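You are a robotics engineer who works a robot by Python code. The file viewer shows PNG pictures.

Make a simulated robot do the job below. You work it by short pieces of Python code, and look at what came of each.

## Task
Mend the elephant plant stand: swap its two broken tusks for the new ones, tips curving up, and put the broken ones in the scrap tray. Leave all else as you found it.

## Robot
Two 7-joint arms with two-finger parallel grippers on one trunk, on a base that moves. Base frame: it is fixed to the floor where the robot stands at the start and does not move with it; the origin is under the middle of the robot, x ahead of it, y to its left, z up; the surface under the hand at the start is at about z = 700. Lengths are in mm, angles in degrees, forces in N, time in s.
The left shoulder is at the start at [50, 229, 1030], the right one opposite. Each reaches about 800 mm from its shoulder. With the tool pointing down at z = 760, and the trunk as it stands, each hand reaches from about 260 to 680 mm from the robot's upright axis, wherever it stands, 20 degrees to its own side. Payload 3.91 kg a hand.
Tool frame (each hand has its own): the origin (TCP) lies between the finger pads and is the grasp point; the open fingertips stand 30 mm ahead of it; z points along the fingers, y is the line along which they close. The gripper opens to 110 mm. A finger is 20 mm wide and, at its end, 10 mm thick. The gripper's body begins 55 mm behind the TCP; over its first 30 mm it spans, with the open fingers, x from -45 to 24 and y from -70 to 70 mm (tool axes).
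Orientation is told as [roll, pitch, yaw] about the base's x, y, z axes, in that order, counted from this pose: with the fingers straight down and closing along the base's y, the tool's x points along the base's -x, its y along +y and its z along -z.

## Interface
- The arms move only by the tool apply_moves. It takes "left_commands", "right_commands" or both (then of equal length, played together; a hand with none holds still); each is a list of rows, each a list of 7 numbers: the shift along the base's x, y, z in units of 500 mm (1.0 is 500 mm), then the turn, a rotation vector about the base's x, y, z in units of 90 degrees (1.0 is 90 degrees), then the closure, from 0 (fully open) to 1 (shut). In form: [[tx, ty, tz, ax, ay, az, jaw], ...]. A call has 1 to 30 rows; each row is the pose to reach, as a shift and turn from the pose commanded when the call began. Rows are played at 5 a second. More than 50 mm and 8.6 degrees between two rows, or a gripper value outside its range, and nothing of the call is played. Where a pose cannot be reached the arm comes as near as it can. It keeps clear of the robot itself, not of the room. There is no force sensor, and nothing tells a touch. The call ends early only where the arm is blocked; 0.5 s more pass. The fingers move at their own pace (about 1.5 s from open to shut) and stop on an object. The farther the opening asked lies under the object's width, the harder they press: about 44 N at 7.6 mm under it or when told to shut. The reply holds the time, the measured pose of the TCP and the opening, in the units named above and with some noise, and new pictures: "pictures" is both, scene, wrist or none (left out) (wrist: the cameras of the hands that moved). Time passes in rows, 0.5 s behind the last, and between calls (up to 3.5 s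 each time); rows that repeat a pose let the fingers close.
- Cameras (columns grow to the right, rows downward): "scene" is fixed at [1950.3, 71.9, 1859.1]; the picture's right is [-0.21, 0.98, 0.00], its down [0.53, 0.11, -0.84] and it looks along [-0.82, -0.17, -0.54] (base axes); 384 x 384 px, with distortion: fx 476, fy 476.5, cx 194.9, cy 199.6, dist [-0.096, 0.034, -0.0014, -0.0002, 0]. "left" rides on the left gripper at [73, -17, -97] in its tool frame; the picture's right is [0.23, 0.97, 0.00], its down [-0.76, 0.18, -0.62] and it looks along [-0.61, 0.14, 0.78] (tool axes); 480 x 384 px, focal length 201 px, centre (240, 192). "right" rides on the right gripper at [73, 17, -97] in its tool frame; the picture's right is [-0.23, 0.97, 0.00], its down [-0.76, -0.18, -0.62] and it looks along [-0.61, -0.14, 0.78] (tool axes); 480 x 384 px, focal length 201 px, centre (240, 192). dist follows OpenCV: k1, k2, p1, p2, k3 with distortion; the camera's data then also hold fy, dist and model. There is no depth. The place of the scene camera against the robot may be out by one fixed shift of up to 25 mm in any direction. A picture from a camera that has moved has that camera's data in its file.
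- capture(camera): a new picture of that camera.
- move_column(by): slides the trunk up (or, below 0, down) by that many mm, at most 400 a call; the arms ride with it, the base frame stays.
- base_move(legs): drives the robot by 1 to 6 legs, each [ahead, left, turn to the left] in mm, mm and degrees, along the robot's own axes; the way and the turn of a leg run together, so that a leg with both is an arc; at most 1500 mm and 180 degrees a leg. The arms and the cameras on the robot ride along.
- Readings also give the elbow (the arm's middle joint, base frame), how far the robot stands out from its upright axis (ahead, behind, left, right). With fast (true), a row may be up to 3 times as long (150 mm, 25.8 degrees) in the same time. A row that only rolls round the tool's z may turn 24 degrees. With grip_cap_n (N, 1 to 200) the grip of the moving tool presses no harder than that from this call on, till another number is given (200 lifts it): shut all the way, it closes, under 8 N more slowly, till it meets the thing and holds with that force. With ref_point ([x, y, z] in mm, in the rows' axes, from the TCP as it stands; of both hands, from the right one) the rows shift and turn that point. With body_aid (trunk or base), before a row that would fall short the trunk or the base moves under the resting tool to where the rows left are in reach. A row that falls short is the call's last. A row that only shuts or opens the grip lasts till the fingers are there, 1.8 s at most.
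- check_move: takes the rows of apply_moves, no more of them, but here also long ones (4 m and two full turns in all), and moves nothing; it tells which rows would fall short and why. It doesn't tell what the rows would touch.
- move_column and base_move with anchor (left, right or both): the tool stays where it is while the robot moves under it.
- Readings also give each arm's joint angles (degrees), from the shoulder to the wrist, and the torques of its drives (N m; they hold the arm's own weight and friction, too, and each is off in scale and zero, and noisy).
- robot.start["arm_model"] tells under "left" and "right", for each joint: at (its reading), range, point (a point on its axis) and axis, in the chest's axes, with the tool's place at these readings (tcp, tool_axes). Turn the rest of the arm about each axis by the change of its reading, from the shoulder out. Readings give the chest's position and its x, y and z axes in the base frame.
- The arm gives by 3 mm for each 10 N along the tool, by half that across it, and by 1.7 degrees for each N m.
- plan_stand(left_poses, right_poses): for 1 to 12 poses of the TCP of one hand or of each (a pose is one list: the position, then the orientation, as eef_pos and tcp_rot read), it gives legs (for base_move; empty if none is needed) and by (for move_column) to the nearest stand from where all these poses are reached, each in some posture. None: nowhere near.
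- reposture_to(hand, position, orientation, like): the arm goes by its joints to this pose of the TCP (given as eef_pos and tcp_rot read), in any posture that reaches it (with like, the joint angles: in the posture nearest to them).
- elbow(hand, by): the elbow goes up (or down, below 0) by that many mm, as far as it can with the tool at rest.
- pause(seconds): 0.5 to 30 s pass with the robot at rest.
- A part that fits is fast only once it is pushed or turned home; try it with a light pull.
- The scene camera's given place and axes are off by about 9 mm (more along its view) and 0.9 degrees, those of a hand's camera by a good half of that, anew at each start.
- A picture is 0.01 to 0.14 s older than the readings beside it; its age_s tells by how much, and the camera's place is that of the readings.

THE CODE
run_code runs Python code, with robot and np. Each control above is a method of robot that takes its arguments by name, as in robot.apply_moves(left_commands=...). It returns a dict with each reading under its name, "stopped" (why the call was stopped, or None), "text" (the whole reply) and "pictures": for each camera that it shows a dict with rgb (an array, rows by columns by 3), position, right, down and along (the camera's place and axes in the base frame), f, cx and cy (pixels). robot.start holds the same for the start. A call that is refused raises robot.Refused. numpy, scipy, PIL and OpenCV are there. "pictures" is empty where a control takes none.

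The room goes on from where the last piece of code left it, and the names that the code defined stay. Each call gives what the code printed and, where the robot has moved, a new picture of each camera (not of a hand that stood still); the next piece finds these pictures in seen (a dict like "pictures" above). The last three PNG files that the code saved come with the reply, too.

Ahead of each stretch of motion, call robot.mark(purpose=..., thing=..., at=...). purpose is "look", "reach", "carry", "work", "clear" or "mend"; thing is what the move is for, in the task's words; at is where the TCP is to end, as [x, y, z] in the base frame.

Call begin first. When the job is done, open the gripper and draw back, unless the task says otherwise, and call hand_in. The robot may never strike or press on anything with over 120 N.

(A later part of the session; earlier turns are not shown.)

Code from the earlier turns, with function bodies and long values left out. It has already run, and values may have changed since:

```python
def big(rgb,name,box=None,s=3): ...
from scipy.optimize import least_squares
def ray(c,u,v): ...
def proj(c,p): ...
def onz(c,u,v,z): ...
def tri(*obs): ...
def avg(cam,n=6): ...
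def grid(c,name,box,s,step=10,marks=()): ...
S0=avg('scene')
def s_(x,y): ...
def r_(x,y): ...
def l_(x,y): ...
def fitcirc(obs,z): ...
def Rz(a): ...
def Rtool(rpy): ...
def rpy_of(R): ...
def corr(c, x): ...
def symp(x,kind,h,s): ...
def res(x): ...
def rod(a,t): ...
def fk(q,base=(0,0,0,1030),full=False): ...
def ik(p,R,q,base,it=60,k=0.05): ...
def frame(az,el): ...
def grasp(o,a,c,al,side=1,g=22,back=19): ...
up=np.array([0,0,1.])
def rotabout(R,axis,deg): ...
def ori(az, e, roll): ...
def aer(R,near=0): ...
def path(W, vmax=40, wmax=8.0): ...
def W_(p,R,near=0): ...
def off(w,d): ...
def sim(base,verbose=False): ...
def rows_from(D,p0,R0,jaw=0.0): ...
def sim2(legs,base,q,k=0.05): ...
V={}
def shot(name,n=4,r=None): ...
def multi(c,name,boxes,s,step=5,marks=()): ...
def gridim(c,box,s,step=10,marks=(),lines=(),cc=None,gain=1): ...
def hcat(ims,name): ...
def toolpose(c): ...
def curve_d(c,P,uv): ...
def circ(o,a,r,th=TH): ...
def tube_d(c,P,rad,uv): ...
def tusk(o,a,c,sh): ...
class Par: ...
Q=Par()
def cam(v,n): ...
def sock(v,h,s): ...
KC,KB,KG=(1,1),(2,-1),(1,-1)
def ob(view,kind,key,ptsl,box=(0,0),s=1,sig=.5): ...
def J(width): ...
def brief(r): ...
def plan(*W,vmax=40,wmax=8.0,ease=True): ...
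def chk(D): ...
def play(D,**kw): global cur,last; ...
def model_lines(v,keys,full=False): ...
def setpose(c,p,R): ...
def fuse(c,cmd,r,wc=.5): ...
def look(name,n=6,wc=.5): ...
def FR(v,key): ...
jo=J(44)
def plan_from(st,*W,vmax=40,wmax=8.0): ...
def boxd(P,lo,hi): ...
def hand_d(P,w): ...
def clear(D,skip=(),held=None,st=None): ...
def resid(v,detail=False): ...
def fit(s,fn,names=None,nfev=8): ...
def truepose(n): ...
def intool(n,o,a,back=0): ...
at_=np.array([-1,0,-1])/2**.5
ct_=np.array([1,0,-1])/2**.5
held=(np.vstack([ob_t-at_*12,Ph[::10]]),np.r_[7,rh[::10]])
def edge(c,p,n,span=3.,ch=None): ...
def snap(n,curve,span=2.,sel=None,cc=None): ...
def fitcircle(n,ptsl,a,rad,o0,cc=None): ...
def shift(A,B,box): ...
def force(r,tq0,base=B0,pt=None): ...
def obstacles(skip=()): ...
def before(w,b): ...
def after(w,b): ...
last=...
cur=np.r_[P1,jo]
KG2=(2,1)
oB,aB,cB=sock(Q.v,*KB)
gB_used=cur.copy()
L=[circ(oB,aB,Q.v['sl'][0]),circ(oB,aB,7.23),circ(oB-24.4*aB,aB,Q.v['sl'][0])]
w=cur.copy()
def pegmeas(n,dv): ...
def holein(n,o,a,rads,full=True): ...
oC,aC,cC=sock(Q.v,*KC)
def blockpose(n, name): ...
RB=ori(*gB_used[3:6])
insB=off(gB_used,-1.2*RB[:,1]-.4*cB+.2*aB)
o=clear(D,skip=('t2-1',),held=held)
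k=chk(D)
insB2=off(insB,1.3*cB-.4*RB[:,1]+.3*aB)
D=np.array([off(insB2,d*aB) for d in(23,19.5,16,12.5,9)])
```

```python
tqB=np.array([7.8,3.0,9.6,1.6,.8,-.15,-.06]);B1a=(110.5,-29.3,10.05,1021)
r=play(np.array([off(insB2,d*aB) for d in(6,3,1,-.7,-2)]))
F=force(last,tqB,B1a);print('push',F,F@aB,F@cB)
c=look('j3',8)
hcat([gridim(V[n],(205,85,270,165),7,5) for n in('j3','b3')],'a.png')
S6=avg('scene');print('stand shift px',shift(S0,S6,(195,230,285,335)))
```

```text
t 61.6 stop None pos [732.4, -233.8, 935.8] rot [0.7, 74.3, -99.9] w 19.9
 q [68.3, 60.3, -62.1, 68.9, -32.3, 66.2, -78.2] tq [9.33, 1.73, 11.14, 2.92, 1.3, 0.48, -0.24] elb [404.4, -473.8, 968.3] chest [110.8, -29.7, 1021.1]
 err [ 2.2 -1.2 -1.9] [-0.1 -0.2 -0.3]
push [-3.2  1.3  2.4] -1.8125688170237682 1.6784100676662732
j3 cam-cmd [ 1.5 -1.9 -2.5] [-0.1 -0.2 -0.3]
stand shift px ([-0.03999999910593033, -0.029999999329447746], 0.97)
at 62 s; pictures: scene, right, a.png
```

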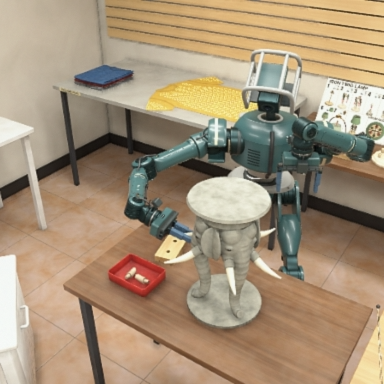

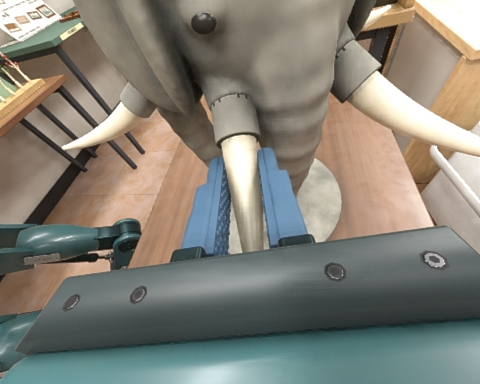

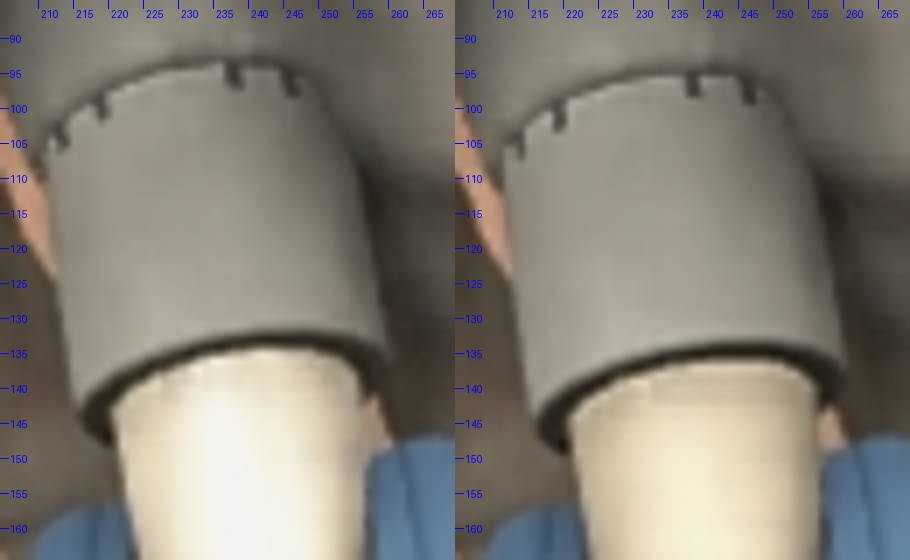

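```python
r=play(np.array([off(insB2,d*aB) for d in(-.3,1.3)]))
F=force(last,tqB,B1a);print('pull',F,F@aB,F@cB)
c=look('j4',8)
hcat([gridim(V[n],(205,110,270,165),8,5) for n in('j3','j4')],'a.png')
print(shift(V['j3'],V['j4'],(205,80,262,126)),shift(V['j3'],V['j4'],(218,135,258,151)))
```

```text
t 62.3 stop None pos [732.4, -233.8, 935.7] rot [0.6, 74.4, -99.8] w 19.9
 q [68.3, 60.4, -62.0, 68.8, -32.2, 66.3, -78.3] tq [8.54, 3.49, 10.91, 1.52, 1.13, 0.9, -0.27] elb [404.4, -473.8, 968.3] chest [112.1, -29.9, 1022.4]
 err [ 2.7  1.6 -0.4] [-0.  -0.2 -0.1]
pull [-5.5 -3.2  1.9] 2.695279844407854 3.6868221584115597
j4 cam-cmd [ 2.1  1.  -0.9] [-0.1 -0.2 -0.3]
([0.05999999865889549, -0.05000000074505806], 0.998) ([0.029999999329447746, -0.05000000074505806], 0.999)
at 62 s; pictures: scene, a.png
```

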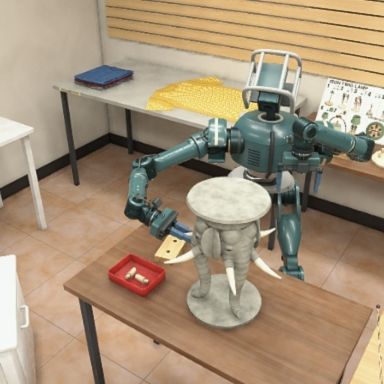

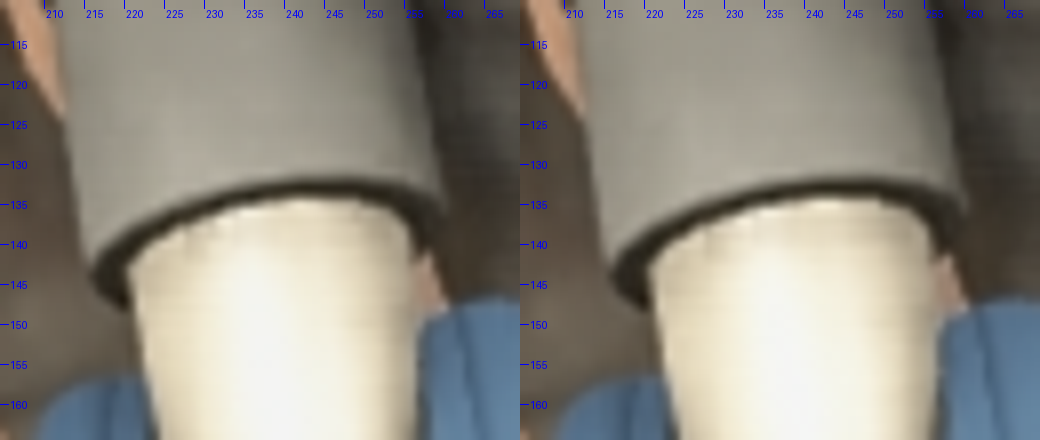

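```python
rel=np.r_[off(insB2,0.5*aB)[:6],jo];zB=ori(*rel[3:6])[:,2]
D1=plan_from(rel,off(rel,-30*zB+[0,0,3]),np.r_[off(rel,-65*zB+[0,0,8])[:6],J(55)],np.r_[690,-372,985,72,19,0,J(90)],vmax=28)
o=clear(D1,st=rel);k=chk(D1)
if 'every row' in k['text']:
    robot.mark(purpose='clear',thing='second new tusk, fitted',at=[float(v) for v in D1[-1][:3]])
    play(np.vstack([rel,rel,rel,D1]))
    c=look('z1',8)
    gridim(c,(80,0,400,220),4,10,lines=model_lines(Q.v,[KC,KG2,KB]),cc=cam(Q.v,'z1')).save('a.png')
    S7=avg('scene');gridim(S7,(90,160,300,340),5.5,10).save('b.png')
    print('stand',shift(S0,S7,(195,230,285,335)),'tray',shift(S0,S7,(105,278,168,300)),'block',shift(S0,S7,(150,250,162,262)))
    L7=avg('left');gridim(L7,(0,0,240,240),4,10).save('c.png')
```

```text
clearance {'t2-1': (10, 0), 'head': (32, 0)}
every row is in reach
t 65.0 stop None pos [691.5, -370.8, 985.2] rot [-0.3, 71.1, -108.5] w 89.6
 q [70.7, 76.7, -60.2, 68.8, -30.2, 75.6, -75.3] tq [5.69, 3.33, 8.99, 0.36, 0.75, -0.23, -0.05] elb [338.4, -525.5, 1004.9] chest [112.1, -29.5, 1024.0]
 err [1.5 1.2 0.2] [ 0.1  0.1 -0.2]
z1 cam-cmd [ 1.1  1.9 -0.9] [ 0.2 -0.  -0.1]
stand ([-0.03999999910593033, -0.009999999776482582], 0.971) tray ([-0.07000000029802322, 0.3199999928474426], 0.733) block ([0.009999999776482582, 0.05000000074505806], 0.997)
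at 65 s; pictures: scene, right, a.png, b.png, c.png
```

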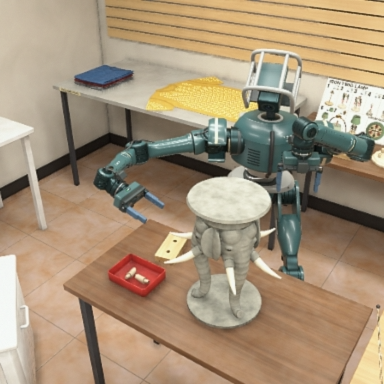

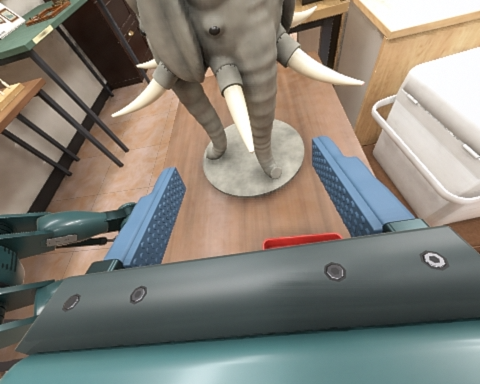

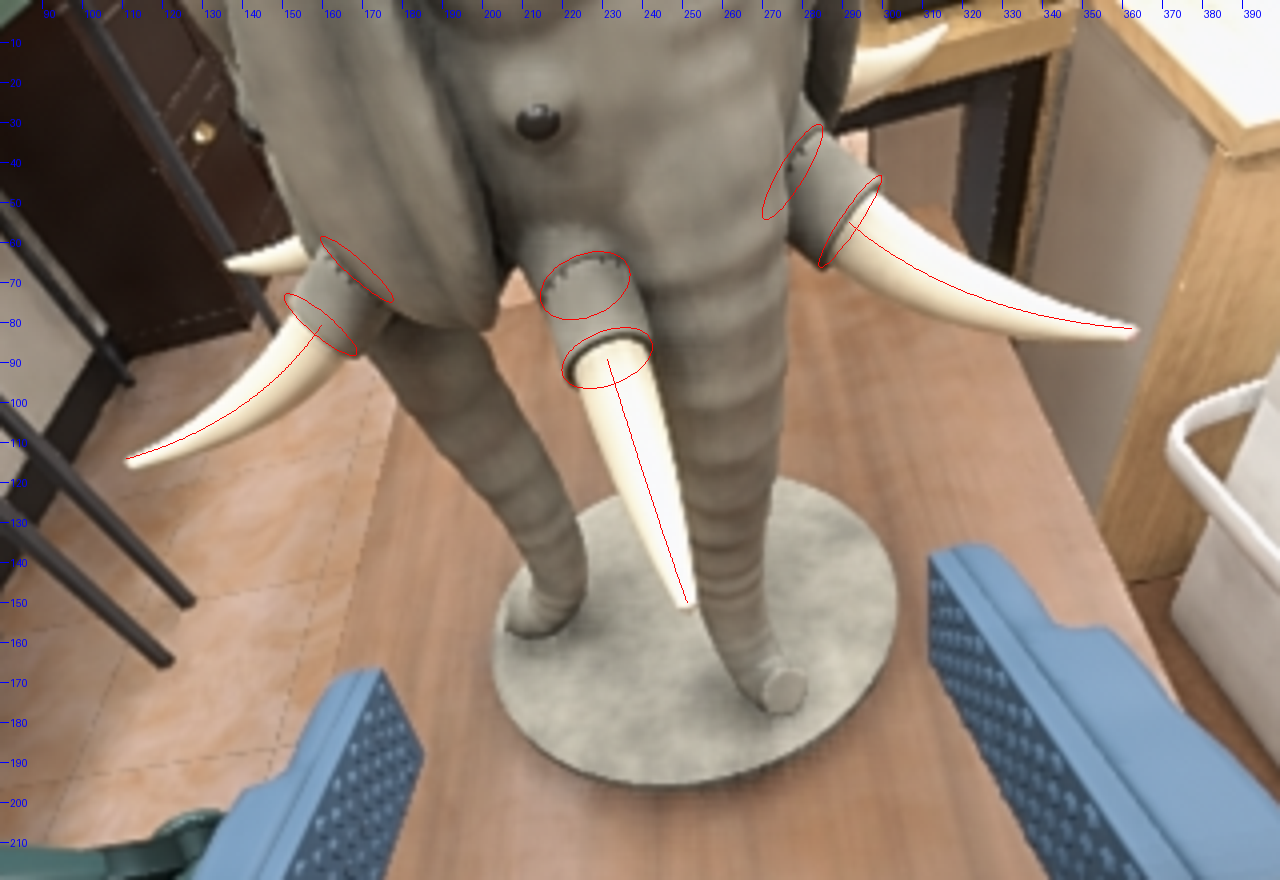

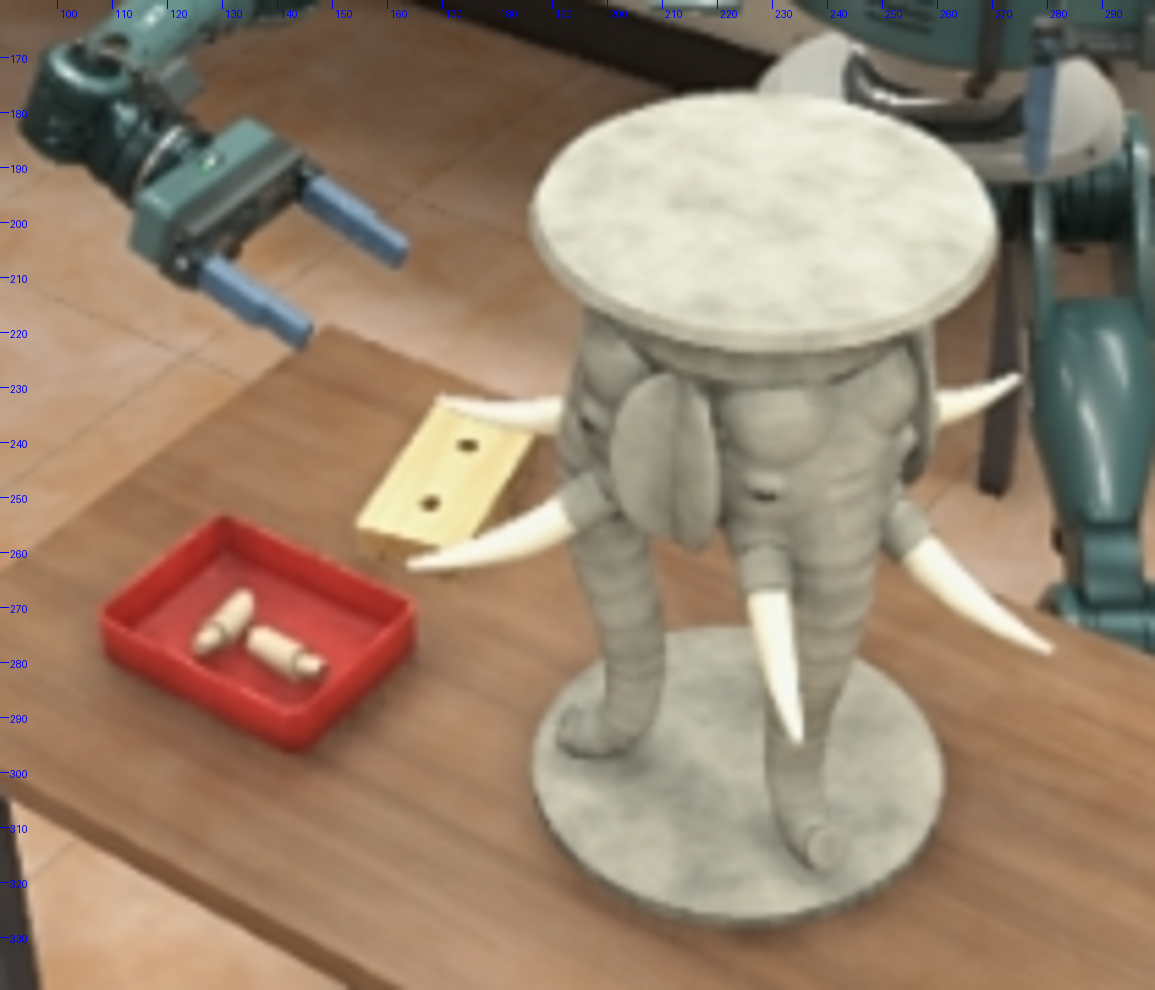

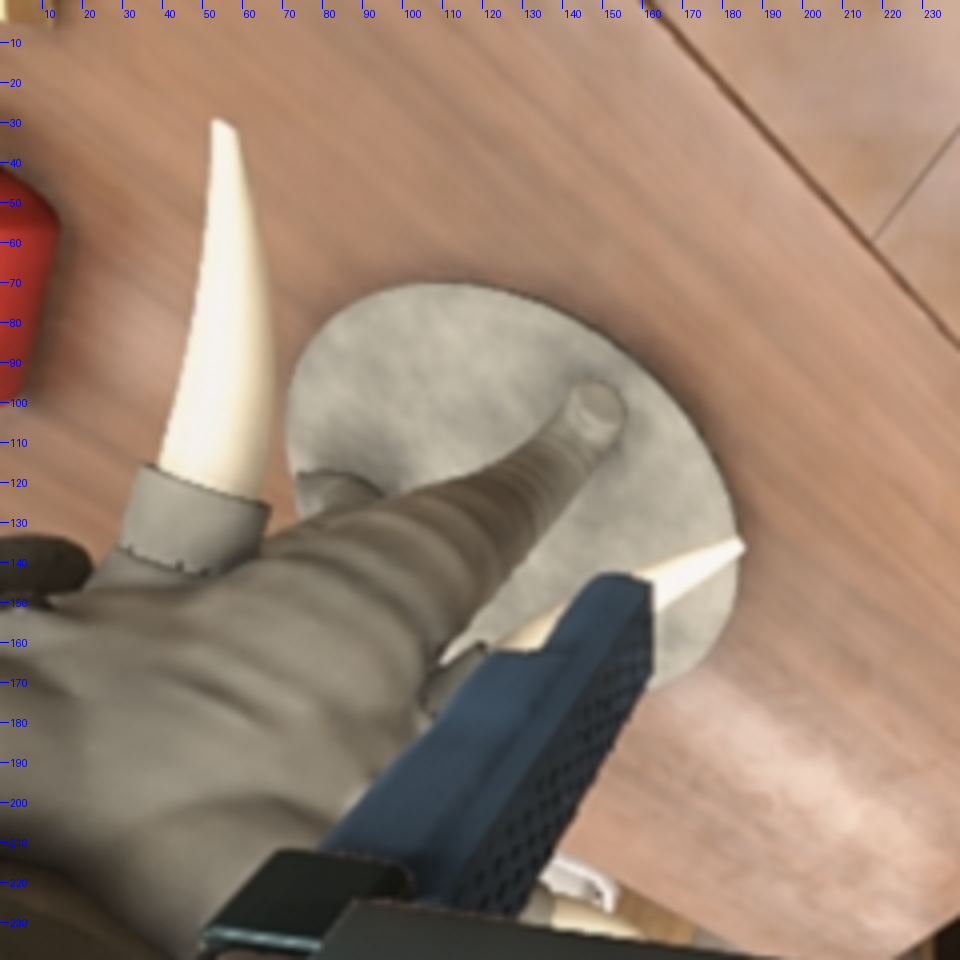

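Request:
hand_in()

```text
Handed in.
```

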